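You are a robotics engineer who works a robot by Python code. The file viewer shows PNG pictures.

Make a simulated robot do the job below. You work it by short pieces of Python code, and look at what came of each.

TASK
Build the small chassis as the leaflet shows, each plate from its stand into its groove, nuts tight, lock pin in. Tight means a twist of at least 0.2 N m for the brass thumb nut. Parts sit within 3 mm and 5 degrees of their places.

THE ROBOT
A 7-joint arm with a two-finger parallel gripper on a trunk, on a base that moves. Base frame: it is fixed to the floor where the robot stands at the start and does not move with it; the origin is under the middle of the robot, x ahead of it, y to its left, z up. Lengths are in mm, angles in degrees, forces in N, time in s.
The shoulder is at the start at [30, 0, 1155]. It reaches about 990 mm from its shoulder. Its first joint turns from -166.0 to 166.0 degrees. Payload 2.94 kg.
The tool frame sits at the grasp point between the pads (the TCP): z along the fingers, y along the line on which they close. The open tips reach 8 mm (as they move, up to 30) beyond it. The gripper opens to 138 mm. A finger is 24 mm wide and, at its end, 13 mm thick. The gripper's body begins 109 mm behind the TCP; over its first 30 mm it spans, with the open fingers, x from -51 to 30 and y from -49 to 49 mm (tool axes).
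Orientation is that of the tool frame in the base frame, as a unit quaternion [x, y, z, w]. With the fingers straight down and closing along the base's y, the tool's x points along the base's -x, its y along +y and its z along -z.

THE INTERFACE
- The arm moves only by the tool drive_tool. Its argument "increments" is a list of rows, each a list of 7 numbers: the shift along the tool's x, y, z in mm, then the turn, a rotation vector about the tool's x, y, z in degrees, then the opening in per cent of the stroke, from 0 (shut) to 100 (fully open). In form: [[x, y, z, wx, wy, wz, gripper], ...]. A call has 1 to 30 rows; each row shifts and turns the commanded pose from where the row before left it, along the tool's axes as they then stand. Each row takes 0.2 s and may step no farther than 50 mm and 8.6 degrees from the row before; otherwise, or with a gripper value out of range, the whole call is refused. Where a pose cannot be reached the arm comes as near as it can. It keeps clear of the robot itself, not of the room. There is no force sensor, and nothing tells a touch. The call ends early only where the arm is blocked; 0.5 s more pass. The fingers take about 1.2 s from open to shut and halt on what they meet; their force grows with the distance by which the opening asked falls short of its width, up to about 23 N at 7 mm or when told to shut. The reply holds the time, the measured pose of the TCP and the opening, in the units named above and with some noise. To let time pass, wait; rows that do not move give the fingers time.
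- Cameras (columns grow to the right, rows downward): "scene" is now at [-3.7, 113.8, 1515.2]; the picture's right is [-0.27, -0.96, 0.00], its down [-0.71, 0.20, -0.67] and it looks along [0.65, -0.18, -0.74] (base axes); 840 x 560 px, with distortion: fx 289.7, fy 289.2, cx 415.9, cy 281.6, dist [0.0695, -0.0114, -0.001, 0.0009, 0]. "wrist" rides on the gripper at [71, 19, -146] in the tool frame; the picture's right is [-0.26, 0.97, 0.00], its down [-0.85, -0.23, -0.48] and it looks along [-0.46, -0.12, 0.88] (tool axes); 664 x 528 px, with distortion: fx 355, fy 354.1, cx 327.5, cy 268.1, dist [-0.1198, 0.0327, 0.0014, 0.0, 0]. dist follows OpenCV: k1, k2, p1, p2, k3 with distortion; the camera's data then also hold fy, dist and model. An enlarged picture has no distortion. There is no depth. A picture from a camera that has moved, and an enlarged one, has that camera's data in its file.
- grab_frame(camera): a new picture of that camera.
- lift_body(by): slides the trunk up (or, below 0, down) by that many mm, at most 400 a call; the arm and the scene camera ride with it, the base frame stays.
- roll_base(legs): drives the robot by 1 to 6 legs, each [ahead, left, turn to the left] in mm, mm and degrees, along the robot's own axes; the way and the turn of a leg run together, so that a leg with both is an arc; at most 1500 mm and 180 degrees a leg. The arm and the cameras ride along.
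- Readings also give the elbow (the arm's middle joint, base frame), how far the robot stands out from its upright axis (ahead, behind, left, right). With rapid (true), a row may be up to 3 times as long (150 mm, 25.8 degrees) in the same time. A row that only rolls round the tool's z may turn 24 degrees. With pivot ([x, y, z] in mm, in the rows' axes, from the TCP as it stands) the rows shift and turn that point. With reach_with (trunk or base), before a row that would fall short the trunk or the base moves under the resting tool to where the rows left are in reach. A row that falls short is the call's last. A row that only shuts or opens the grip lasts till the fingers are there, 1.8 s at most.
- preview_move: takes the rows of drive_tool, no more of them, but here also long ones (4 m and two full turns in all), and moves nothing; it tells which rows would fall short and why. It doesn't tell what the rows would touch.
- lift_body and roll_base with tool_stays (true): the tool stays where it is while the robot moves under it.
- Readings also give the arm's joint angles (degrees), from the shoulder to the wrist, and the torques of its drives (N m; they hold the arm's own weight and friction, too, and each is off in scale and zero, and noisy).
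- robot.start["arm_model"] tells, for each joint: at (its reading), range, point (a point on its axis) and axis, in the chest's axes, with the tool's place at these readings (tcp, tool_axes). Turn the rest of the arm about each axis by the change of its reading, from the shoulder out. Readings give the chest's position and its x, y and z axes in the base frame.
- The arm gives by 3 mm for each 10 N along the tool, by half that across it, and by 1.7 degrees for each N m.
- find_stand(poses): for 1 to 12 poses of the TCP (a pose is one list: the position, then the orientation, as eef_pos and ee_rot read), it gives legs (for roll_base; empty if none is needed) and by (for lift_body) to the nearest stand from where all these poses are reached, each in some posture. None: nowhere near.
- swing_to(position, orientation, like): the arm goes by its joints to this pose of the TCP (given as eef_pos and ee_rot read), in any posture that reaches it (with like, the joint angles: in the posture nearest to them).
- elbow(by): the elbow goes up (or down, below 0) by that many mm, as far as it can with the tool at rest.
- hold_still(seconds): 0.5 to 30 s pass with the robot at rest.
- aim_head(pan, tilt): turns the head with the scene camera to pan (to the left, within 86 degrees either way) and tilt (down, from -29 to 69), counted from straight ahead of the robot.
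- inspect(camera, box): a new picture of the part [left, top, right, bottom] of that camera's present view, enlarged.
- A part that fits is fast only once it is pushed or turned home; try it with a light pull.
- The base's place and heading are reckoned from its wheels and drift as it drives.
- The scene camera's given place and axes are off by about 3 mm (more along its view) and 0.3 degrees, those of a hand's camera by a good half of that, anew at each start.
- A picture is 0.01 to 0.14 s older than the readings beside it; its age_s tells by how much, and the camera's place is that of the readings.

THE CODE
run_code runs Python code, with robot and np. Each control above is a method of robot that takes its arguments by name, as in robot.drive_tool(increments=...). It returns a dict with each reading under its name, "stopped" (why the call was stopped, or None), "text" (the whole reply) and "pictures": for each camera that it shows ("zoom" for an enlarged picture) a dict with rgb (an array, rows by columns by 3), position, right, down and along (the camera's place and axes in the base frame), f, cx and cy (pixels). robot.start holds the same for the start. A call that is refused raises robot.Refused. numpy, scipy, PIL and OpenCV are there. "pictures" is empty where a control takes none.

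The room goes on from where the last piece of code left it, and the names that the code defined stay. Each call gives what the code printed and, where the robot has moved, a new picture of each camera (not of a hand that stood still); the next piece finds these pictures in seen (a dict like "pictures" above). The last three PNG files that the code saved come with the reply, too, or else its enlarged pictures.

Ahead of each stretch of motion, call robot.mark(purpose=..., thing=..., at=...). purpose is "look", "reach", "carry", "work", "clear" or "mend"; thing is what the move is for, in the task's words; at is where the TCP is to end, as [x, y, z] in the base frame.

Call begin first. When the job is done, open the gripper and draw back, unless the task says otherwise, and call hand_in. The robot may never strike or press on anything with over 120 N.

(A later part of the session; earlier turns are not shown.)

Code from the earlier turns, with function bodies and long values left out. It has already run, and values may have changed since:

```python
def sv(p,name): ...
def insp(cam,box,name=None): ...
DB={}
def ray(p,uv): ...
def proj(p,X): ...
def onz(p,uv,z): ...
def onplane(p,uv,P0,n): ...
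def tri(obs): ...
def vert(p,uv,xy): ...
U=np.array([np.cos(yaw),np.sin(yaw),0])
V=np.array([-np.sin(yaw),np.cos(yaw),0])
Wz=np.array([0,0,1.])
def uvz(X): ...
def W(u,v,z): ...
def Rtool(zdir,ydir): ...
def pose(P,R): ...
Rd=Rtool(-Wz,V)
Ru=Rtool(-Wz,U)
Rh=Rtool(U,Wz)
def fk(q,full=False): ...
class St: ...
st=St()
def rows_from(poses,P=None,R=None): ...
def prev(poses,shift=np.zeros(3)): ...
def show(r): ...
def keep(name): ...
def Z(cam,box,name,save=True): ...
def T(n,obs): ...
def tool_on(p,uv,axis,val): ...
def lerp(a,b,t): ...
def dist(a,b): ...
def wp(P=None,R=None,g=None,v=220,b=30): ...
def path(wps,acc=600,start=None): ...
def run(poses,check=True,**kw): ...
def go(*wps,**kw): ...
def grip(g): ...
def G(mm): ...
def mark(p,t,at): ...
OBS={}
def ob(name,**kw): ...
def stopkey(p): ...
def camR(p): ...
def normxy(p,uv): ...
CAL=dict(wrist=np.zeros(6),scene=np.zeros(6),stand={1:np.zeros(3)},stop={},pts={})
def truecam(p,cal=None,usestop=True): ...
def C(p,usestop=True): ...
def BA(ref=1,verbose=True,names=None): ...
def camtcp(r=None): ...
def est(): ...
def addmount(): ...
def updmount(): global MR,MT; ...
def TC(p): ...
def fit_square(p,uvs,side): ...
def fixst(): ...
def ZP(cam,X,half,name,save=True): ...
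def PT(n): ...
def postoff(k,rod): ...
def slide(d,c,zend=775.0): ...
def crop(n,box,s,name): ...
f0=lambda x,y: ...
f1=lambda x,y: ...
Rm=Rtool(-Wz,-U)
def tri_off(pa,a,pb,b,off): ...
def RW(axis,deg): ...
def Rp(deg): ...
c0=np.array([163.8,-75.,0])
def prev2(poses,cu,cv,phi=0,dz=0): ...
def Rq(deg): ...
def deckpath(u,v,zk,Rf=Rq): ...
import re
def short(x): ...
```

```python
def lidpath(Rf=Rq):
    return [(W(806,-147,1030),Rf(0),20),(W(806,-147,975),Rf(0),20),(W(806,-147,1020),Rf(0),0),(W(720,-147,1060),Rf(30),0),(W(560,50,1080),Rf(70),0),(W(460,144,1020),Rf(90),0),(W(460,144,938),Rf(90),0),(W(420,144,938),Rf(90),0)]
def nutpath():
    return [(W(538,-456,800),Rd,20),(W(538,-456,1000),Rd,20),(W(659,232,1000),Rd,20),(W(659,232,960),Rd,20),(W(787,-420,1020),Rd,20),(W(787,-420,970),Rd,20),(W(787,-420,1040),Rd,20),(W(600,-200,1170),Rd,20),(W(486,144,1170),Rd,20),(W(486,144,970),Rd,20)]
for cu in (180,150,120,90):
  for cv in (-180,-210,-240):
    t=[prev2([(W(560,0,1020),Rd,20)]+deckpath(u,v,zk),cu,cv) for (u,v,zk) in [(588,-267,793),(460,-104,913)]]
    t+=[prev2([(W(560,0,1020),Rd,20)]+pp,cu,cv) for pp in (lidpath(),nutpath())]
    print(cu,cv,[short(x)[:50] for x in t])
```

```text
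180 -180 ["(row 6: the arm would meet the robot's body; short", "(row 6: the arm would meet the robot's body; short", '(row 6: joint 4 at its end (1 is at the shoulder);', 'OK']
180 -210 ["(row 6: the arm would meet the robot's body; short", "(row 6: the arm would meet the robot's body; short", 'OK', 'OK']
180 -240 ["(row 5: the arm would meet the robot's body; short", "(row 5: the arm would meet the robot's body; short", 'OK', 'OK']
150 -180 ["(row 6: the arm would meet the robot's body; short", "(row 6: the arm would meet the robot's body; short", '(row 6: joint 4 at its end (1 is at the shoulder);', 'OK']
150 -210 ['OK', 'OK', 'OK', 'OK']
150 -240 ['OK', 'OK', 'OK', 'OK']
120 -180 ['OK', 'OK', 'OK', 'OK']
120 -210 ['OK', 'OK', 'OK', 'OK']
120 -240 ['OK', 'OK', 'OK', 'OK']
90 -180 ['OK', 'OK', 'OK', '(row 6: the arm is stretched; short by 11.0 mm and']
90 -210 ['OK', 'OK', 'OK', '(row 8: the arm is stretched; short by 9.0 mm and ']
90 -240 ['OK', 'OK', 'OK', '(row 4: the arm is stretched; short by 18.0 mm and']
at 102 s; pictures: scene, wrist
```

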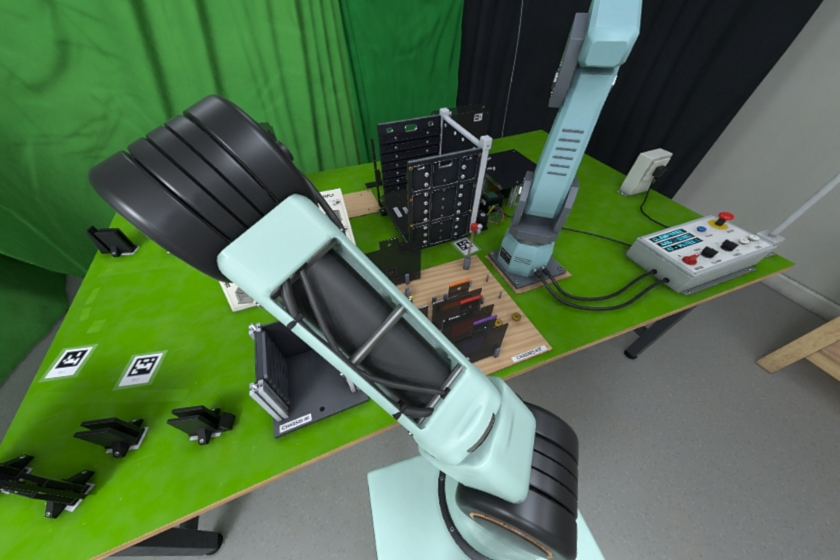

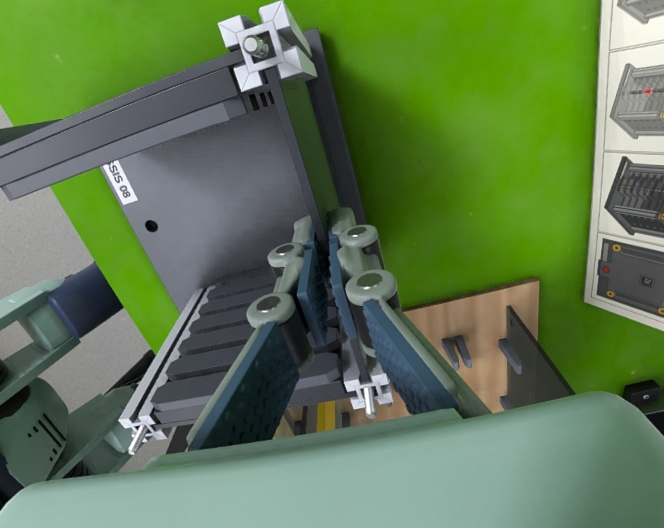

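```python
mark('clear','back panel',W(640,130,1040))
run([(st.P+2.5*Wz,st.R,G(24))],check=False)
a=uvz(st.P)
go(wp(W(a[0],a[1],1000),v=160,b=25),wp(W(610,100,1050),RW(Wz,40)@Ru))
keep0=st.P.copy(); b0=np.array(st.r['chest position'])
mark('reach','red plate',W(580,-17,1050))
r=robot.roll_base(legs=[[-16.5,-120,0]]); print(r['text'])
db=np.array(r['chest position'])-b0; db[2]=0; st.P=st.P+db; show(r)
st.stand=2
r=robot.aim_head(pan=15,tilt=54); show(r); est()
```

```text
t 102.9 stopped None | uvz [659.716 144.278 933.7  ] err [-0.505 -0.822  0.7  ] roterr [ 0.114 -0.088 -0.101] gap 23.8
  q [-51.6  41.3 -26.2  93.6  22.5  50.6 100.5] tq [  0.53 -12.71  -2.58  -5.94   0.19   0.18  -0.24] base [158.9, -73.3, -0.1] chest [164.1, -74.9, 1153.6]
9 rows
t 105.0 stopped None | uvz [ 609.436   98.016 1051.2  ] err [-0.564 -1.984  1.2  ] roterr [ 0.085 -0.404 -0.094] gap 23.8
  q [-49.1  20.7 -22.4 103.1   9.2  57.5  66.9] tq [ 0.62 -9.41 -1.34 -7.    0.19  0.19 -0.22] base [158.9, -73.2, -0.1] chest [164.0, -75.0, 1153.6]
t: 106.9
eef_pos: [578.1, 49.1, 1051.0]
ee_rot: [0.374, 0.928, 0.001, 0.001]
finger_gap: 23.8
joint angles: [-49.1, 20.9, -22.4, 102.9, 9.2, 57.7, 67.0]
joint torques: [0.15, -9.53, -1.56, -6.85, 0.16, 0.15, -0.22]
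elbow: [291.2, -80.0, 1475.7]
trunk travel left (down, up): [-375.0, 79.0]
robot x, y, heading: [145.3, -193.6, 0.0]
stands out: [486.0, 283.0, 326.0, 283.0]
chest position: [146.6, -190.2, 1155.3]
chest axes: [[1.0, -0.0001, 0.0], [0.0001, 1.0, 0.0002], [0.0, -0.0002, 1.0]]
head pan, tilt: [-15.5, 47.6]
t 106.9 stopped None | uvz [ 579.997  -14.634 1051.   ] err [-0.067 -2.039  1.   ] roterr [ 0.064 -0.149 -0.201] gap 23.8
  q [-49.1  20.9 -22.4 102.9   9.2  57.7  67. ] tq [ 0.15 -9.53 -1.56 -6.85  0.16  0.15 -0.22] base [145.3, -193.6, 0.0] chest [146.6, -190.2, 1155.3]
t 108.3 stopped None | uvz [ 579.975  -14.833 1051.   ] err [-0.089 -2.238  1.   ] roterr [ 0.064 -0.149 -0.201] gap 23.8
  q [-49.1  20.9 -22.4 102.9   9.2  57.7  67. ] tq [ 0.22 -9.97 -1.39 -6.68  0.14  0.11 -0.19] base [145.3, -194.0, 0.0] chest [146.5, -190.5, 1155.3]
  offsets cam [-1.1 -2.1 -0.2] eef [-0.1 -2.2  1. ] fk [ 0.2 -1.7  1.5]
at 108 s; pictures: scene, wrist
```

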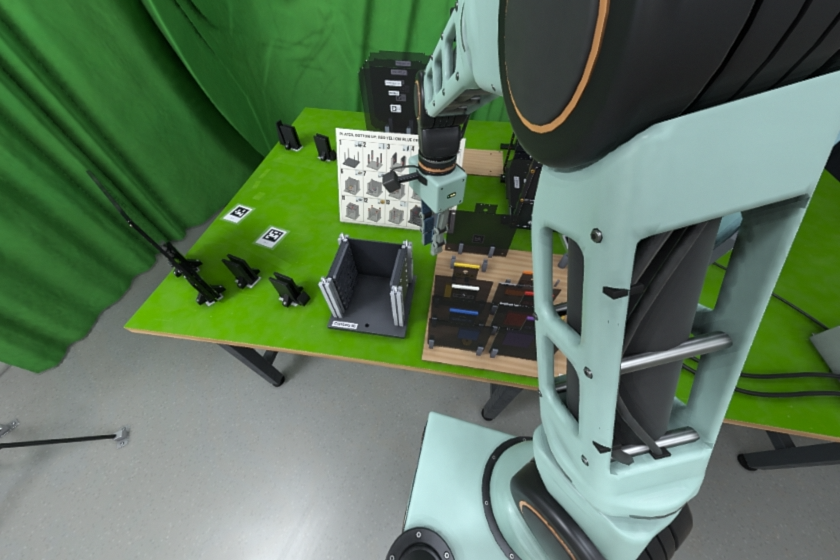

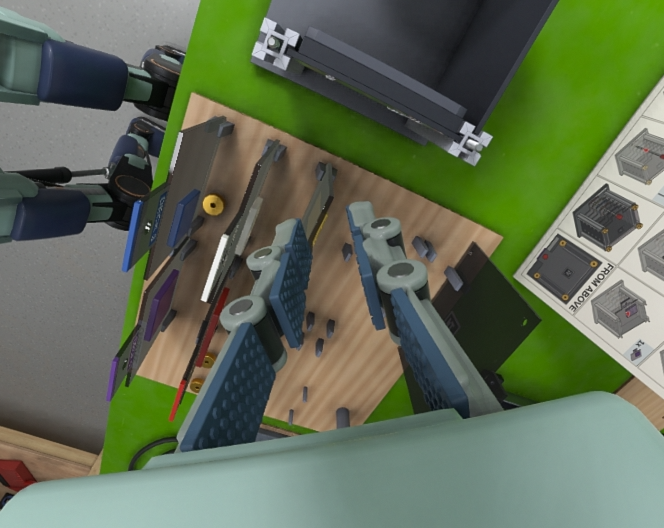

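```python
keep('v33'); Z('wrist',[240,5,340,90],'w33a'); Z('wrist',[420,100,520,185],'w33b'); Z('scene',[310,228,425,342],'s33a'); Z('wrist',[150,150,270,250],'w33c',False); fixst()
```

```text
at 108 s; pictures: w33a.png, w33b.png, s33a.png
```

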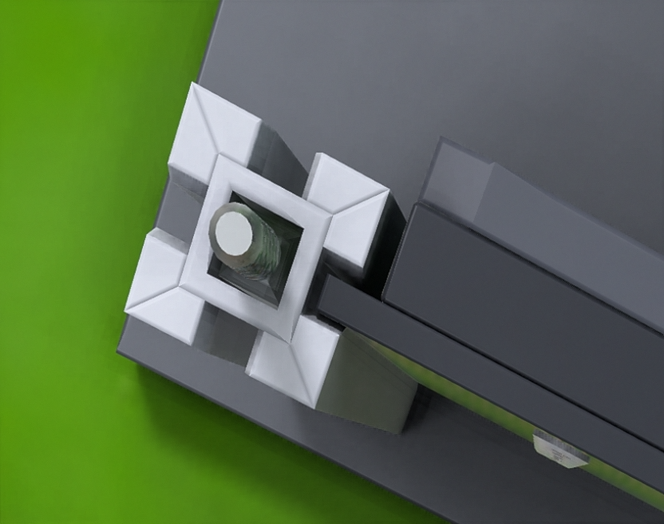

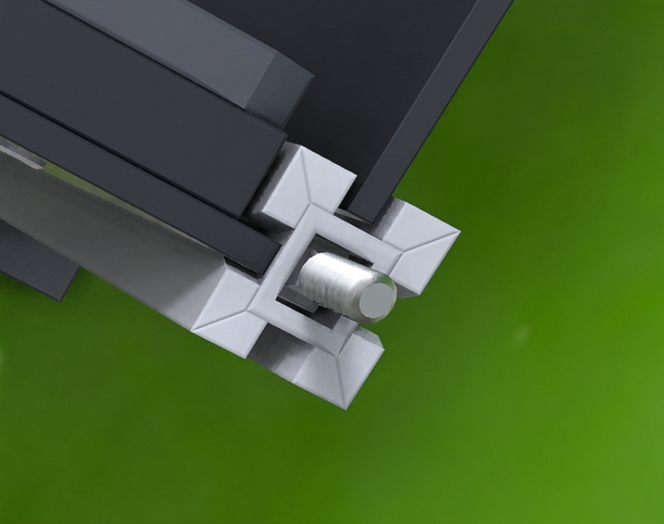

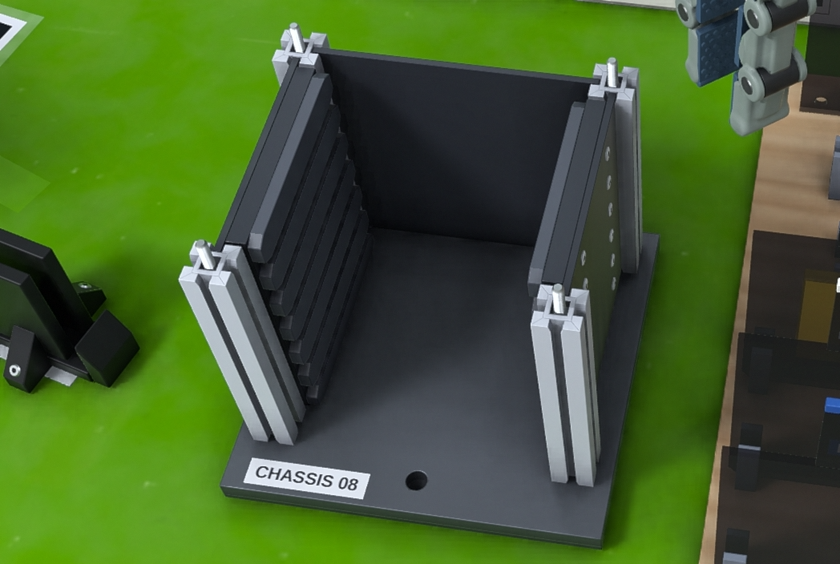

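```python
Z('scene',[315,265,365,325],'s33b'); Z('scene',[420,255,545,365],'s33c'); fixst(); sv(DB['w33c'],'w33c.png')
```

```text
at 108 s; pictures: s33b.png, s33c.png, w33c.png
```

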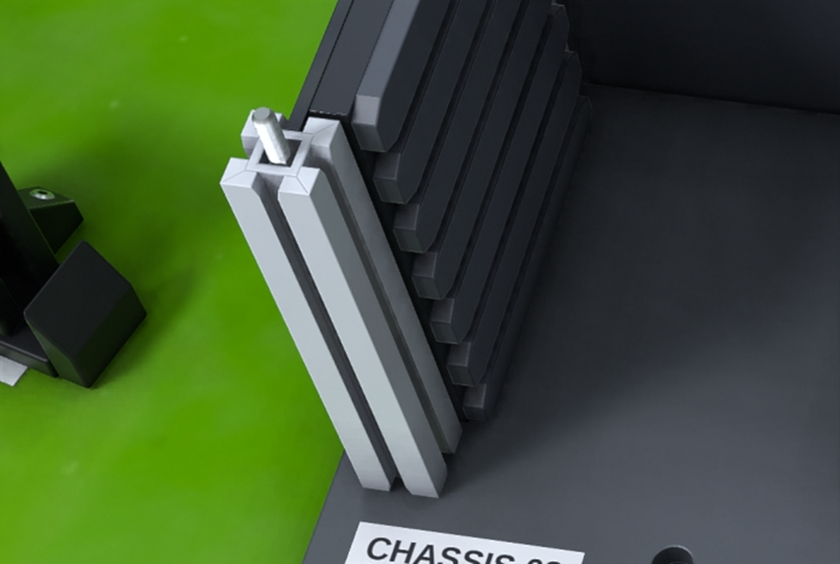

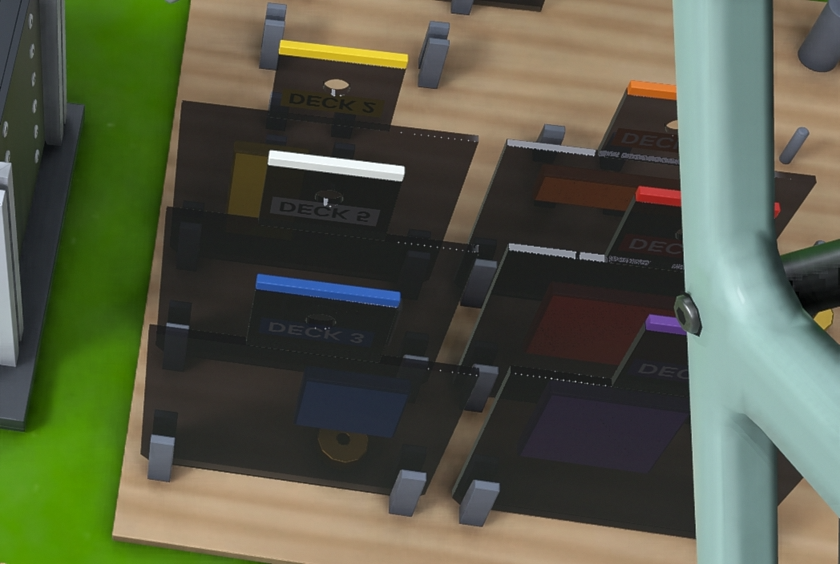

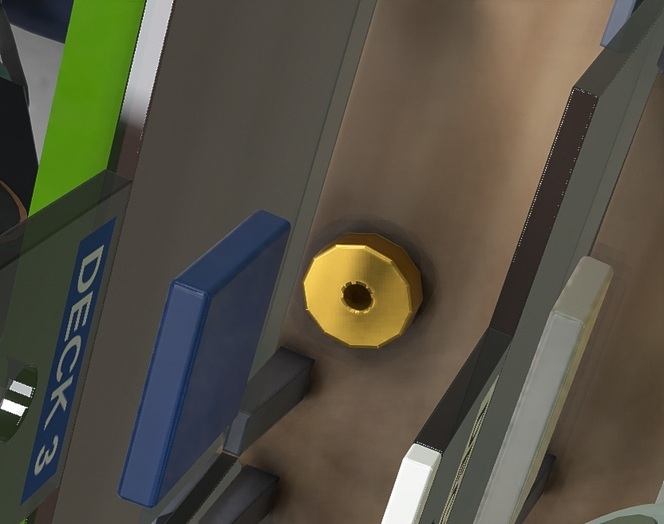

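```python
ob('tFR',w33a=(234,233),s33a=(558,289)); ob('tBR',w33b=(375,301),s33a=(611,61)); ob('tFL',s33b=(262,113)); ob('tBL',s33a=(293,26))
ob('cFR',w33a=(117,352),s33a=(602,542)); ob('hole',s33a=(416,480)); ob('cFL',s33a=(221,486)); ob('cBR',s33a=(659,235)); ob('clab1',s33a=(364,499)); ob('clab2',s33b=(584,552))
ob('nut4',w33c=(357,297),s33c=(343,439))
CAL['stand'][2]=np.zeros(3)
old={k:v.copy() for k,v in CAL['pts'].items()}
BA(ref=2,verbose=['t','hole','c','nut','red','or','wh','ye','pin','lid'])
```

```text
cost 117.57097483308746 wrist [-0.737  0.203  0.88  -0.15  -0.094  0.111] +- [0.283 0.918 1.703 0.043 0.04  0.043] 
scene [-2.713  1.801 -2.75   0.058 -0.145  0.169] +- [0.795 1.457 1.488 0.065 0.055 0.043] {0: array([-5.51 ,  5.157,  0.01 ]), 1: array([-0.18 ,  3.229,  0.004]), 2: array([0., 0., 0.])}
big [('L_tRf', 'w5e', np.float64(3.2)), ('whLt', 'w5d', np.float64(4.8))]
nut1 [ 537.9 -453.3  781.7] [0.8 0.6 2. ]
nut2 [ 538.  -388.3  781.7] [0.8 0.5 2. ]
nut3 [ 593.7 -382.5  781.5] [0.8 0.5 2. ]
nut4 [ 478.1 -131.1  781.3] [0.5 0.5 2. ]
pin [ 786.9 -417.2  963.7] [4.7 2.6 4. ]
tFL [509.1 235.5 953. ] [0.5 0.5 2. ]
tBL [659.2 235.2 952.8] [0.5 0.5 2. ]
tFR [508.5  59.2 952.8] [0.5 0.4 1.9]
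hole [486.  147.5 776.1] [0.5 0.5 2. ]
tBR [658.8  58.9 952.9] [0.5 0.5 2. ]
cBL [681.2 257.  775.7] [0.6 0.5 2.1]
cFR [465.4  37.4 773.7] [0.5 0.5 2. ]
lidh [ 806.4 -230.7  930.1] [1.4 1.  2.3]
cBR [680.5  37.2 775.2] [0.6 0.5 2.1]
clab1 [470.1 174.6 776.3] [0.5 0.5 2. ]
clab2 [486.  174.6 775.7] [0.5 0.5 2. ]
top8a [647.7 246.4 936.7] [0.7 0.5 2.2]
cFL [466.4 257.2 776. ] [0.6 0.5 2.1]
red1 [ 527.2 -263.9  937. ] [0.8 0.6 2. ]
or1 [ 588.3 -263.8  936.4] [0.7 0.6 2. ]
redL [ 529.8 -233.4  959.3] [0.7 0.6 2. ]
redR [ 529.4 -293.   964.3] [0.8 0.7 2. ]
whRt [ 522.  -130.8  963.8] [0.6 0.5 1.9]
whLt [520.9 -69.4 961.9] [0.6 0.5 2. ]
yeR [ 586.6 -131.   962.8] [0.5 0.5 2. ]
yeL [586.8 -69.9 962.3] [0.5 0.5 2. ]
whsh [522.9 -25.8 908.3] [0.6 0.5 2. ]
at 108 s; pictures: none, as the robot has not moved
```

```python
c0=np.array([146.5,-190.5,0])
mark('reach','red plate',W(527.5,-263,965.5))
go(wp(W(555,-140,1045),RW(Wz,110)@Ru,b=40),wp(W(528,-263,1025),Rm,b=25),wp(W(528,-263,965.5),v=110))
est(); addmount(); updmount()
Z('wrist',[230,40,430,370],'w34a'); fixst()
```

```text
22 rows
t 113.7 stopped None | uvz [ 527.828 -264.82   965.   ] err [-0.172 -1.82  -0.5  ] roterr [ 0.094 -0.238 -0.3  ] gap 23.8
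  q [  -7.7   16.6  -11.3  125.5    5.5   38.2 -103.5] tq [ 0.1  -8.03 -0.72 -5.22  0.18  0.22 -0.12] base [145.3, -194.0, 0.0] chest [146.5, -190.5, 1155.3]
  offsets cam [ 0.2 -0.9 -1.2] eef [-0.2 -1.8 -0.5] fk [ 0.1 -2.3 -0.2]
at 114 s; pictures: scene, wrist, w34a.png
```

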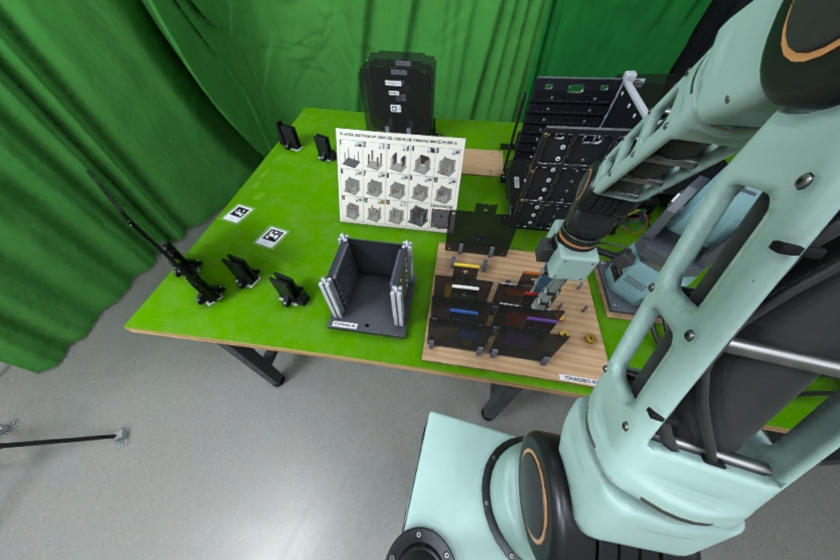

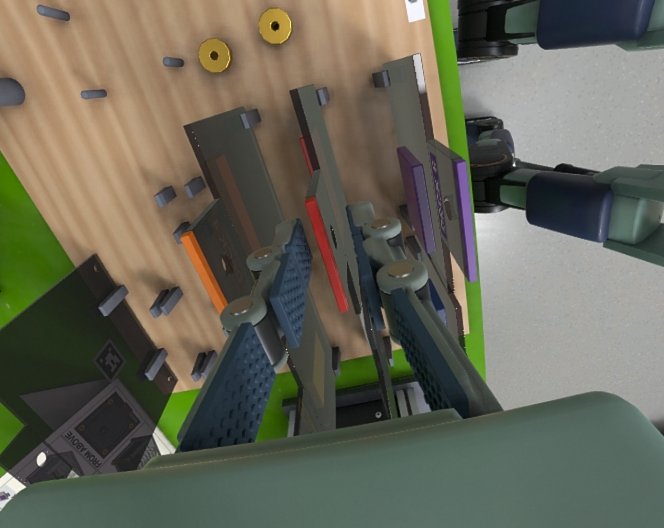

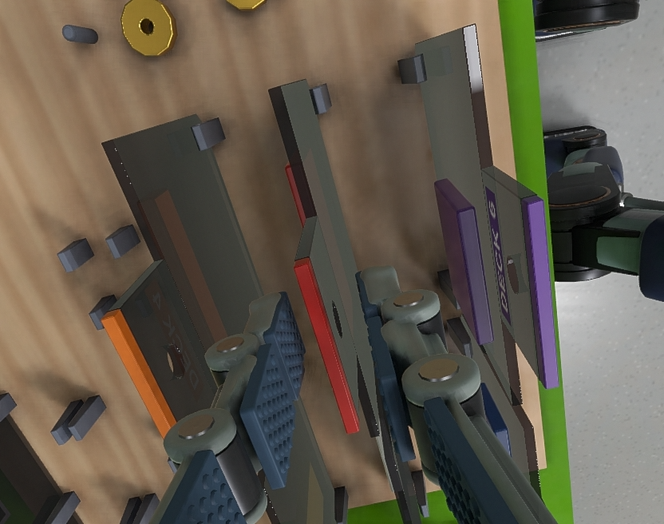

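```python
keep('v34'); Z('wrist',[275,70,365,210],'w34b'); Z('wrist',[280,185,380,320],'w34c'); fixst()
p=TC('w34a')
for z in (1,3): print(np.array([onz(p,uv,z) for uv in [(294,263),(308,259),(347,434),(359,431)]]))
```

```text
[[ 28.831  -2.756   1.   ]
 [ 28.896   1.372   1.   ]
 [-32.147  -2.986   1.   ]
 [-32.021   1.172   1.   ]]
[[ 28.254  -3.051   3.   ]
 [ 28.32    1.134   3.   ]
 [-33.557  -3.284   3.   ]
 [-33.43    0.931   3.   ]]
at 114 s; pictures: w34b.png, w34c.png
```

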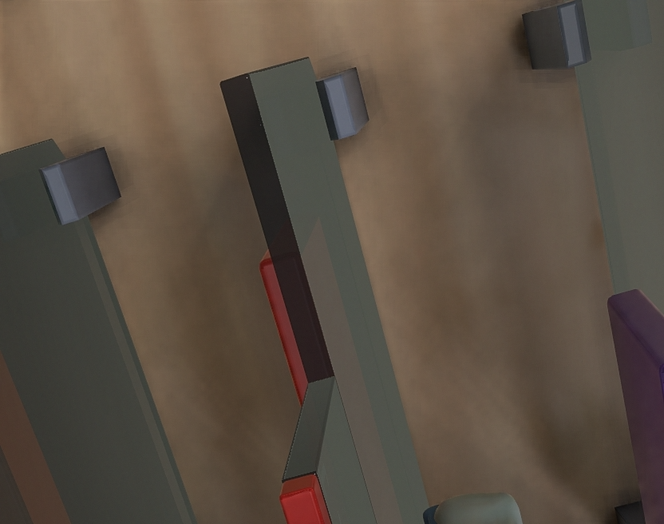

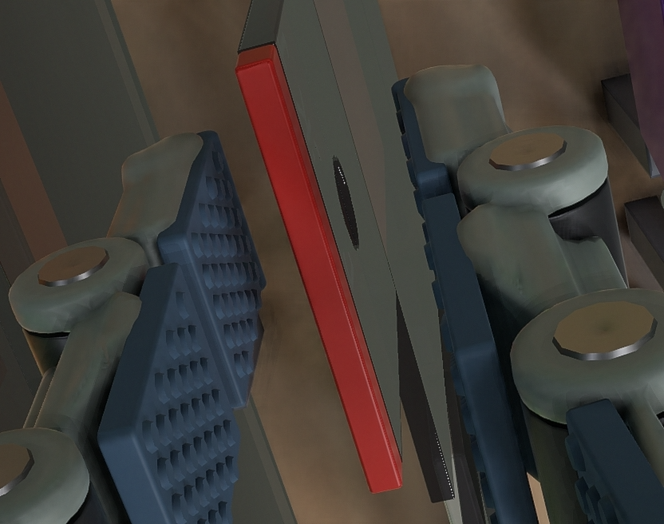

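```python
P=st.P+st.R@np.array([-1.6,-0.5,0])
run([(P,st.R,G(14)),(P,st.R,0.)],check=False)
est(); addmount(); updmount()
Z('wrist',[275,70,365,210],'w35b'); Z('wrist',[280,185,380,320],'w35c'); fixst()
BOX={'chassis':([496,47,760],[672,247,954]),'tabs':([458,116,790],[500,178,790]),'lid':([800,-245,760],[812,-40,976]),'leaflet':([790,-30,760],[950,400,1000]),'pin':([776,-428,760],[798,-406,965]),'table':([394,-900,700],[1700,800,763])}
DECK={'red':(526.5,-264),'yellow':(588,-100.5),'blue':(460,-100.5),'orange':(588,-264),'white':(524,-100.5),'purple':(460,-264)}
def setboxes(left):
    for k in DECK: BOX.pop(k,None); BOX.pop(k+'t',None)
    for k in left:
        u,v=DECK[k]; BOX[k]=([u-3,v-75,760],[u+10,v+75,909]); BOX[k+'t']=([u-3,v-31,900],[u+3,v+31,964])
deckpts=np.array([[x,y,z] for x in np.linspace(-75,75,11) for y in (-8,2) for z in np.linspace(57,197,9)])
handpts=np.array([[x,y,z] for x in (-12,12) for y,z in [(-16,30),(16,30),(-25,-9),(25,-9),(-27,-50),(27,-50)]]+[[x,y,z] for x in (-51,30) for y in (-49,49) for z in (-109,-180)]+[[x,y,z] for x in (50,100) for y in (-5,45) for z in (-130,-180)],float)
def clearance(poses,pts,skip=()):
    out={}
    for i,(p,r,g) in enumerate(poses):
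        X=p+pts@r.T; X=np.stack([X@U,X@V,X[:,2]],1)
        for k,(lo,hi) in BOX.items():
            if k in skip: continue
            d=np.linalg.norm(np.maximum(0,np.maximum(np.array(lo)-X,X-np.array(hi))),axis=1).min()
            if k not in out or d<out[k][0]: out[k]=(round(d,1),i)
    return {k:(float(v[0]),v[1]) for k,v in out.items() if v[0]<45}
ZK=[793+24*k for k in range(6)]
def carry_wps(zk,uend=288,vc=148):
    a=uvz(st.P)
    return [wp(W(a[0],a[1],1005),v=120,b=10),wp(W(a[0],a[1],1185),v=220,b=45),wp(W(470,60,1150),Rq(28),b=80),wp(W(365,150,1040),Rq(62),b=60),wp(W(uend-5,vc,zk+60 if zk>860 else 915),Rq(90),b=30),wp(W(uend,vc,zk),v=120)]
setboxes(['yellow','blue','orange','white','purple'])
ps=path(carry_wps(ZK[0]+2)); print(len(ps),clearance(ps,deckpts),clearance(ps,handpts))
sub=[ps[int(round(k))] for k in np.linspace(0,len(ps)-1,29)]+[(W(456,148,793),Rq(90),0)]
print(prev(sub))
```

```text
t 114.4 stopped None | uvz [ 528.212 -262.247  965.1  ] err [-0.288 -0.847 -0.4  ] roterr [ 0.162  0.009 -0.3  ] gap 4.3
  q [  -8.    16.6  -11.2  125.4    5.4   38.4 -103. ] tq [ 0.29 -8.22 -0.99 -5.97  0.17 -0.32 -0.17] base [145.3, -194.0, 0.0] chest [146.4, -190.5, 1155.3]
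  offsets cam [-0.4 -0.8 -1.2] eef [-0.3 -0.8 -0.4] fk [-0.2 -1.4  0.2]
27 {'chassis': (0.0, 15), 'tabs': (3.0, 26), 'table': (16.8, 0), 'yellowt': (25.5, 11), 'oranget': (42.5, 7), 'white': (10.9, 0), 'whitet': (18.7, 7)} {'oranget': (38.3, 0)}
would fall short: row 16 (row 16: the arm would meet the robot's body; short by 9.0 mm and 2.0 degrees; another posture of the arm reaches the last pose; with reach_with the robot looks for a place from which the rows are in reach)
at 114 s; pictures: scene, wrist, w35b.png, w35c.png
```

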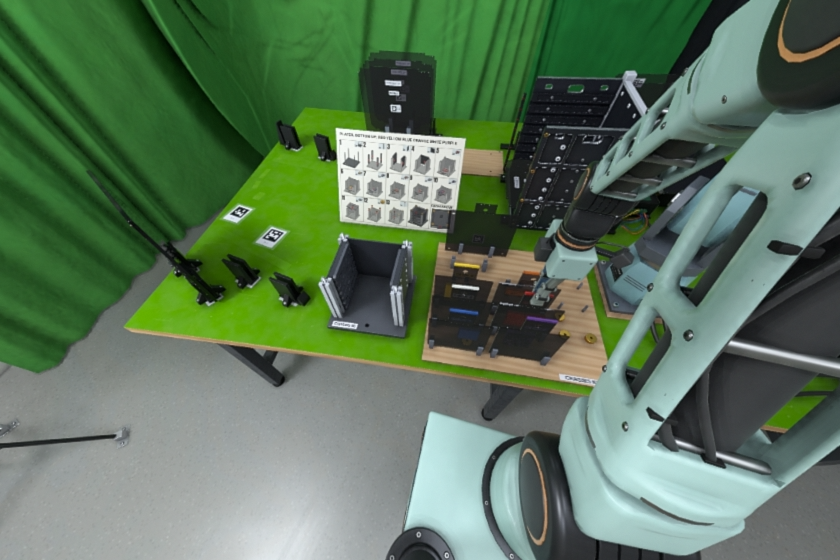

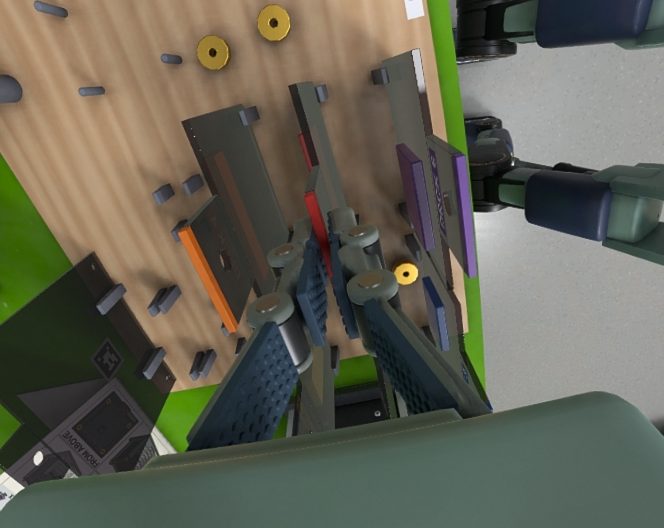

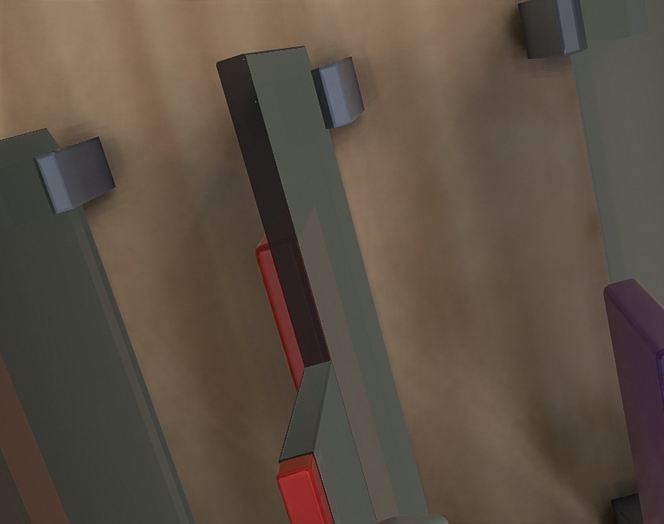

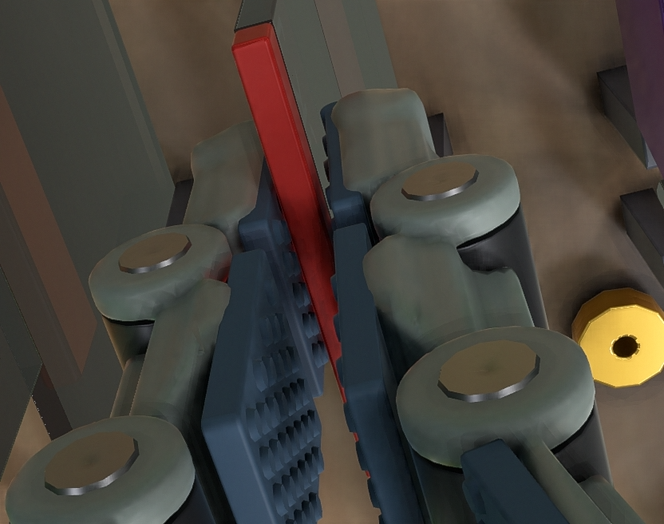

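```python
def byend(u,v,z,th): R=Rq(th); return W(u,v,z)-R[:,2]*197,R
def carry_wps(zk,E1=(490,90,1000,25),E2=(470,150,930,58),uend=288,vc=148,a=None):
    a=uvz(st.P) if a is None else a
    return [wp(W(a[0],a[1],1005),v=120,b=10),wp(W(a[0],a[1],1192),v=220,b=45),wp(*byend(*E1),b=50),wp(*byend(*E2),b=60),wp(*byend(uend+190,vc,zk+12,90),b=10),wp(W(uend,vc,zk),v=80)]
def subs(ps,n=29): return ps if len(ps)<=n else [ps[int(round(k))] for k in np.linspace(0,len(ps)-1,n)]
for E1,E2 in [((470,90,1000,25),(465,150,900,55)),((460,120,1000,20),(460,150,880,45)),((450,60,995,10),(450,150,860,35)),((470,140,1000,30),(465,170,900,60)),((440,0,995,5),(440,150,830,30))]:
    ps=path(carry_wps(ZK[0]+2,E1,E2)); print(E1,E2,len(ps),clearance(ps,deckpts),clearance(ps,handpts))
    print('   ',prev(subs(ps)+[(W(456,148,793),Rq(90),0)])[:150])
```

```text
(470, 90, 1000, 25) (465, 150, 900, 55) 25 {'chassis': (11.0, 24), 'tabs': (3.0, 24), 'table': (17.2, 0), 'bluet': (38.2, 12), 'white': (10.9, 0), 'whitet': (29.6, 7)} {'oranget': (38.5, 0)}
    would fall short: row 17 (row 17: the arm would meet the robot's body; short by 39.0 mm and 6.0 degrees; another posture of the arm reaches the last p
(460, 120, 1000, 20) (460, 150, 880, 45) 26 {'chassis': (9.5, 22), 'tabs': (3.0, 25), 'table': (17.4, 0), 'bluet': (36.9, 11), 'white': (10.9, 0), 'whitet': (30.7, 7)} {'oranget': (38.6, 0)}
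    would fall short: row 16 (row 16: the arm would meet the robot's body; short by 8.0 mm and 1.0 degrees; another posture of the arm reaches the last po
(450, 60, 995, 10) (450, 150, 860, 35) 27 {'chassis': (6.9, 22), 'tabs': (3.0, 26), 'table': (16.8, 0), 'bluet': (30.8, 11), 'white': (10.9, 0), 'whitet': (30.9, 7)} {'oranget': (38.3, 0)}
    would fall short: row 17 (row 17: the arm would meet the robot's body; short by 29.0 mm and 4.0 degrees; another posture of the arm reaches the last p
(470, 140, 1000, 30) (465, 170, 900, 60) 26 {'chassis': (11.0, 25), 'tabs': (3.0, 25), 'table': (17.0, 0), 'bluet': (38.7, 12), 'white': (10.9, 0), 'whitet': (28.1, 7)} {'oranget': (38.4, 0)}
    would fall short: row 16 (row 16: the arm would meet the robot's body; short by 4.0 mm and 0.0 degrees; another posture of the arm reaches the last po
(440, 0, 995, 5) (440, 150, 830, 30) 27 {'chassis': (7.1, 22), 'tabs': (3.0, 26), 'table': (17.1, 0), 'blue': (21.3, 14), 'bluet': (16.8, 12), 'white': (10.9, 0), 'whitet': (32.7, 7), 'purplet': (41.1, 8)} {'oranget': (38.5, 0)}
    would fall short: row 16 (row 16: the arm would meet the robot's body; short by 4.0 mm and 0.0 degrees; another posture of the arm reaches the last po
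at 114 s; pictures: scene, wrist
```

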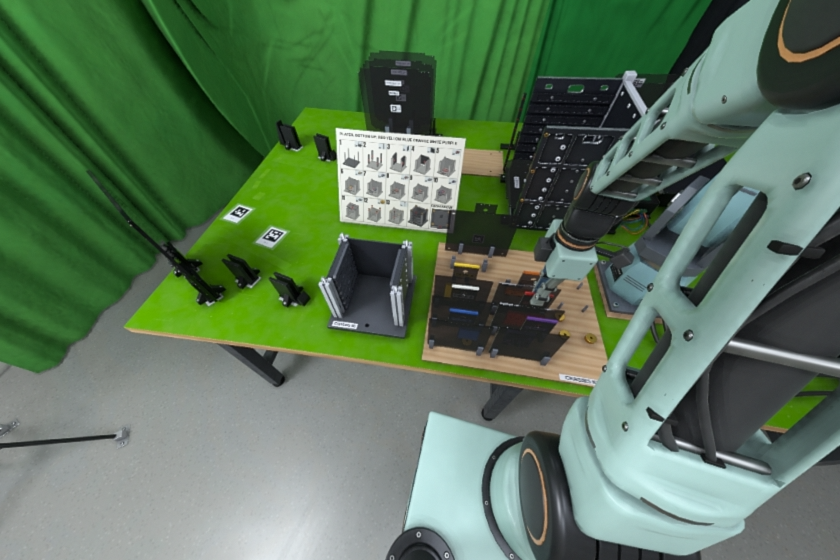

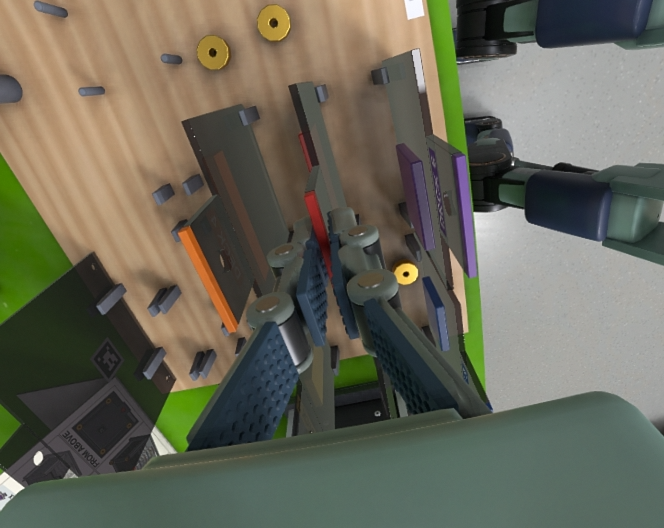

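```python
import itertools
def carry_wps(zk,Es,uend=286,vc=148,a=None):
    a=uvz(st.P) if a is None else a
    return [wp(W(a[0],a[1],1005),v=120,b=10),wp(W(a[0],a[1],1192),v=220,b=45)]+[wp(*byend(*E),b=b) for *E,b in Es]+[wp(W(uend,vc,zk),Rq(90),v=120)]
cands=[
 [(660,60,1000,40,80),(620,150,995,80,50),(478,150,975,90,30)],
 [(640,120,1000,35,80),(560,170,990,75,50),(475,150,960,90,30)],
 [(600,150,1000,30,80),(478,190,985,70,40),(478,150,880,90,30)],
 [(560,180,1000,25,80),(470,220,960,60,50),(478,160,860,90,30)],
 [(680,130,1000,45,80),(478,160,990,90,40)],
 [(700,170,1000,50,80),(478,170,995,90,40)],
 [(620,200,1000,40,80),(470,180,990,85,40)],
]
for Es in cands:
    ps=path(carry_wps(ZK[0]+2,Es)); print(Es,len(ps),clearance(ps[:-2],deckpts,('table','white','tabs')),clearance(ps,handpts,('oranget',)))
    print('   ',prev(subs(ps)+[(W(456,148,793),Rq(90),0)])[:120])
```

```text
[(660, 60, 1000, 40, 80), (620, 150, 995, 80, 50), (478, 150, 975, 90, 30)] 30 {'chassis': (14.0, 27), 'yellowt': (22.5, 8), 'oranget': (28.2, 8), 'whitet': (36.0, 6)} {}
    would fall short: row 15 (row 15: the arm would meet the robot's body; short by 69.0 mm and 15.0 degrees; another postur
[(640, 120, 1000, 35, 80), (560, 170, 990, 75, 50), (475, 150, 960, 90, 30)] 30 {'chassis': (10.5, 21), 'yellowt': (24.4, 10), 'oranget': (33.9, 8), 'whitet': (35.2, 6)} {}
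    would fall short: row 15, 16, 17, 18, 19, 20, 21, 22, 23, 24, 25, 26, 27, 28, 29, 30 (row 15: the arm would meet the rob
[(600, 150, 1000, 30, 80), (478, 190, 985, 70, 40), (478, 150, 880, 90, 30)] 29 {'chassis': (13.7, 22), 'yellowt': (30.3, 11), 'oranget': (42.5, 8), 'whitet': (31.0, 7)} {}
    would fall short: row 17, 18, 19, 20, 21, 22, 23, 24, 25, 26, 27, 28, 29, 30 (row 17: the arm would meet the robot's bod
[(560, 180, 1000, 25, 80), (470, 220, 960, 60, 50), (478, 160, 860, 90, 30)] 29 {'chassis': (9.3, 19), 'yellowt': (43.3, 11), 'whitet': (29.6, 7)} {}
    would fall short: row 17, 18, 19, 20, 21, 22, 23, 24, 25, 26, 27, 28, 29, 30 (row 17: the arm would meet the robot's bod
[(680, 130, 1000, 45, 80), (478, 160, 990, 90, 40)] 30 {'chassis': (13.9, 27), 'yellowt': (19.8, 9), 'oranget': (27.3, 7), 'whitet': (34.1, 6)} {}
    would fall short: row 15, 16, 17, 18, 19, 20, 21, 22, 23, 24, 25, 26, 27, 28, 29, 30 (row 15: the arm would meet the rob
[(700, 170, 1000, 50, 80), (478, 170, 995, 90, 40)] 31 {'chassis': (13.9, 28), 'yellowt': (17.9, 8), 'oranget': (25.3, 7), 'whitet': (33.9, 6)} {}
    would fall short: row 15, 16, 17, 18, 19, 20, 21, 22, 23, 24, 25, 26, 27, 28, 29, 30 (row 15: the arm would meet the rob
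[(620, 200, 1000, 40, 80), (470, 180, 990, 85, 40)] 31 {'chassis': (15.0, 28), 'yellowt': (22.3, 11), 'oranget': (38.9, 7), 'whitet': (30.6, 6)} {}
    would fall short: row 16, 17, 18, 19, 20, 21, 22, 23, 24, 25, 26, 27, 28, 29, 30 (row 16: the arm would meet the robot's
at 114 s; pictures: scene, wrist
```

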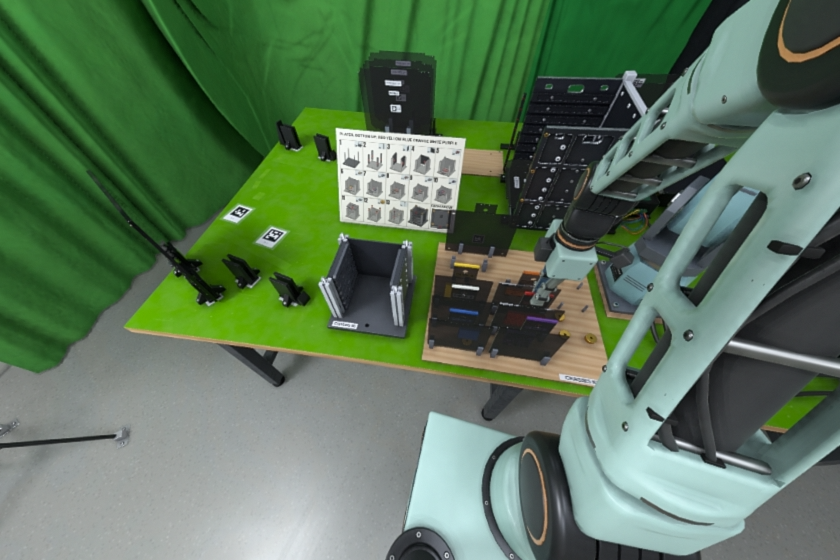

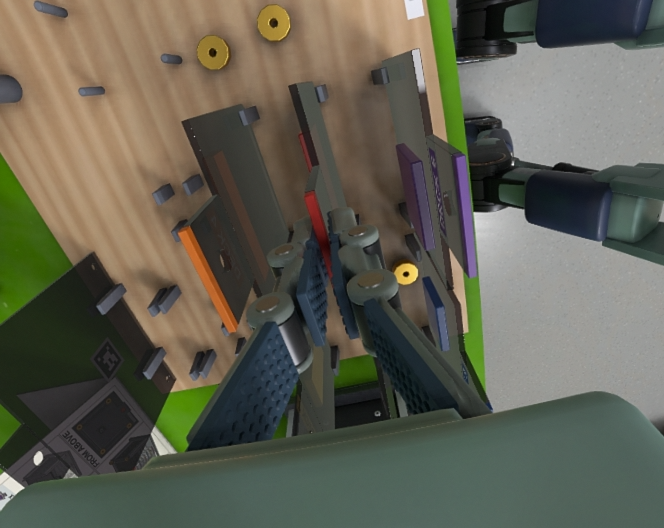

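```python
print('pole',uvz(onz(C('v33_s'),(418,560),1020)),'cam',uvz(DB['v33_s']['position']),'axis',uvz(c0))
def carry_from(u,v,zk,Es):
    s=(W(u,v,965),Rm,0.)
    return [s]+path(carry_wps(zk,Es,a=(u,v,965)),start=s)
EA=[(470,90,1000,25,50),(465,150,900,55,60),(476,148,None,90,10)]
def mk(Es,zk): return [(a,b,zk+12 if c is None else c,d,e) for a,b,c,d,e in Es]
for (cu,cv) in [(125,-205),(90,-205),(125,-250)]:
  for phi in (20,35,50,65):
    out=[]
    for (u,v,zk) in [(588,-264,793),(460,-100,913)]:
        ps=carry_from(u,v,zk,mk(EA,zk) if zk<850 else [(470,90,1000,25,50),(465,150,965,60,60),(476,148,zk+12,90,10)])
        out.append(short(prev2([(W(u,v,1100),Rm,0)]+subs(ps[6:],26)+[(W(370,148,zk),Rq(90),0),(W(456,148,zk),Rq(90),0)],cu,cv,phi)))
    print(cu,cv,phi,out)
```

```text
pole [  74.491  -57.141 1020.   ] cam [ 132.62  -50.86 1506.3 ] axis [ 124.711 -205.426    0.   ]
125 -205 20 ["(row 14: the arm would meet the robot's body; short by 22.0 mm and 3.0", "(row 9: the arm would meet the robot's body; short by 16.0 mm and 4.0 "]
125 -205 35 ["(row 15: the arm would meet the robot's body; short by 43.0 mm and 7.0", "(row 10: the arm would meet the robot's body; short by 35.0 mm and 8.0"]
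125 -205 50 ["(row 16: the arm would meet the robot's body; short by 42.0 mm and 7.0", "(row 11: the arm would meet the robot's body; short by 32.0 mm and 7.0"]
125 -205 65 ['OK', 'OK']
90 -205 20 ["(row 14: the arm would meet the robot's body; short by 33.0 mm and 5.0", "(row 9: the arm would meet the robot's body; short by 17.0 mm and 4.0 "]
90 -205 35 ["(row 15: the arm would meet the robot's body; short by 22.0 mm and 3.0", "(row 10: the arm would meet the robot's body; short by 23.0 mm and 5.0"]
90 -205 50 ['OK', 'OK']
90 -205 65 ['OK', 'OK']
125 -250 20 ["(row 14: the arm would meet the robot's body; short by 18.0 mm and 3.0", "(row 8: the arm would meet the robot's body; short by 23.0 mm and 5.0 "]
125 -250 35 ["(row 15: the arm would meet the robot's body; short by 32.0 mm and 5.0", "(row 10: the arm would meet the robot's body; short by 24.0 mm and 5.0"]
125 -250 50 ['OK', 'OK']
125 -250 65 ['OK', 'OK']
at 114 s; pictures: scene, wrist
```

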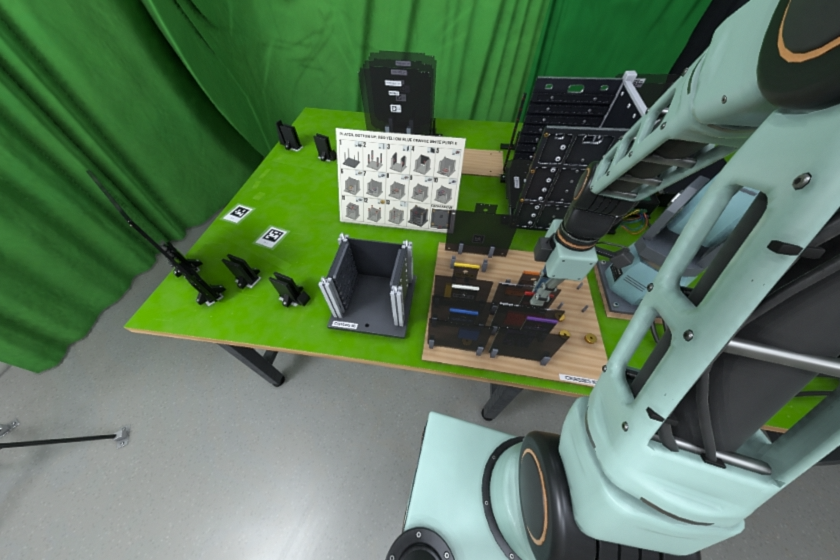

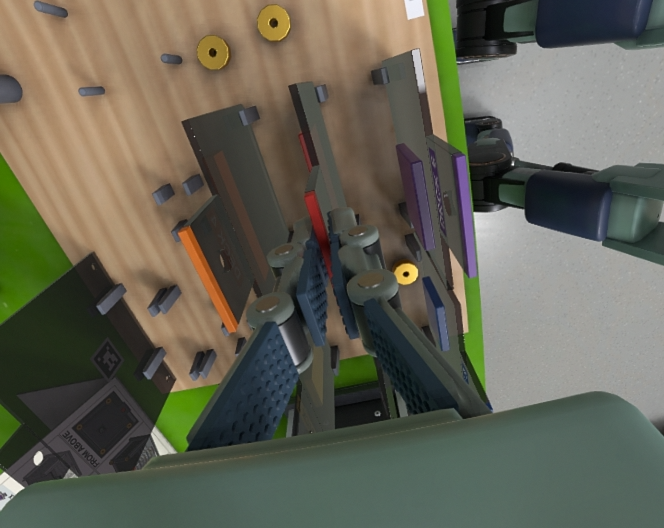

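```python
def lidpath(Rf=Rq):
    s=(W(806,-144,975),Rm,0.)
    return [(W(806,-144,1030),Rm,20),s]+subs(path([wp(W(806,-144,1020),b=20),wp(W(720,-120,1080),Rf(30),b=60),wp(W(560,90,1080),Rf(70),b=60),wp(W(460,147,1000),Rf(90),b=20),wp(W(460,147,938))],start=s),24)+[(W(420,147,938),Rf(90),0)]
for (cu,cv,phi) in [(125,-205,70),(140,-225,70),(150,-235,70),(150,-220,80),(140,-225,80),(160,-240,80)]:
    out=[]
    for (u,v,zk) in [(588,-264,793),(588,-100,817),(460,-264,913)]:
        ps=carry_from(u,v,zk,mk(EA,zk) if zk<850 else [(470,90,1000,25,50),(465,150,965,60,60),(476,148,zk+12,90,10)])
        out.append(short(prev2([(W(u,v,1100),Rm,0)]+subs(ps[6:],26)+[(W(370,148,zk),Rq(90),0),(W(456,148,zk),Rq(90),0)],cu,cv,phi))[:45])
    out+=[short(prev2(pp,cu,cv,phi))[:45] for pp in (lidpath(),nutpath())]
    print(cu,cv,phi,out)
```

```text
125 -205 70 ['OK', 'OK', 'OK', 'OK', 'OK']
140 -225 70 ['OK', 'OK', 'OK', 'OK', 'OK']
150 -235 70 ['OK', 'OK', 'OK', 'OK', 'OK']
150 -220 80 ['OK', 'OK', 'OK', 'OK', '(row 1: joint 4 at its end (1 is at the shoul']
140 -225 80 ['OK', 'OK', 'OK', 'OK', '(row 1: joint 4 at its end (1 is at the shoul']
160 -240 80 ['OK', 'OK', 'OK', 'OK', '(row 1: joint 4 at its end (1 is at the shoul']
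at 114 s; pictures: scene, wrist
```

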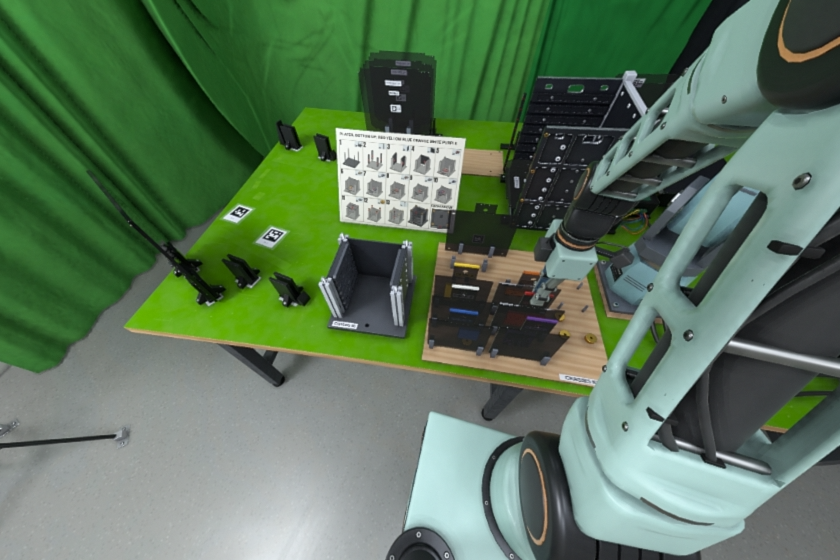

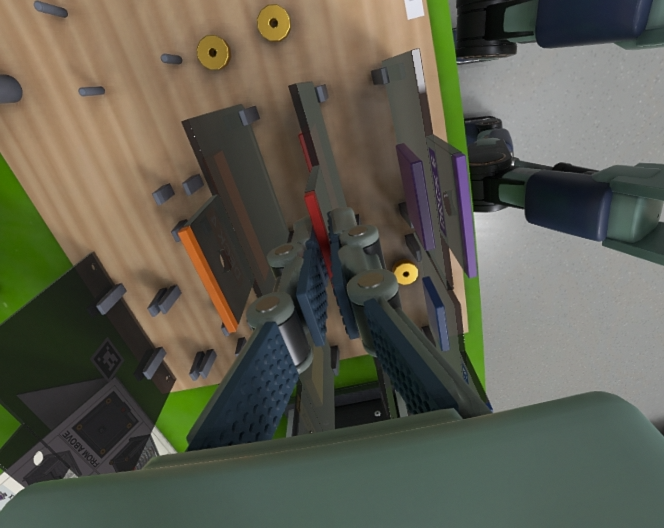

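```python
print('axis',uvz(c0))
print('leg foot',uvz(onz(C('v33_s'),(488,416),0)),uvz(onz(C('v1_w'),(358,142),0)),uvz(onz(C('v1_w'),(358,142),15)))
for n,uv in [('v14_w',(110,80)),('v14_w',(215,55)),('v17_w',(160,68)),('v17_w',(285,40)),('v1_w',(388,78)),('v1_w',(510,45))]:
    print(n,[(onz(C(n),uv,z)-np.array([163.8,-72,0])).round(0) for z in (60,110)])
Z('scene',[450,365,560,435],'s35d'); Z('wrist',[440,0,664,270],'w35d'); fixst()
```

```text
axis [ 124.711 -205.426    0.   ]
leg foot [ 483.751 -334.207    0.   ] [ 487.111 -336.566    0.   ] [ 484.537 -336.858   15.   ]
v14_w [array([ 107., -302.,   60.]), array([ 113., -274.,  110.])]
v14_w [array([109.,  52.,  60.]), array([114.,  65., 110.])]
v17_w [array([ 127., -309.,   60.]), array([ 132., -288.,  110.])]
v17_w [array([125.,  90.,  60.]), array([131.,  95., 110.])]
v1_w [array([185., -80.,  60.]), array([184., -88., 110.])]
v1_w [array([179., 293.,  60.]), array([178., 269., 110.])]
at 114 s; pictures: s35d.png, w35d.png
```

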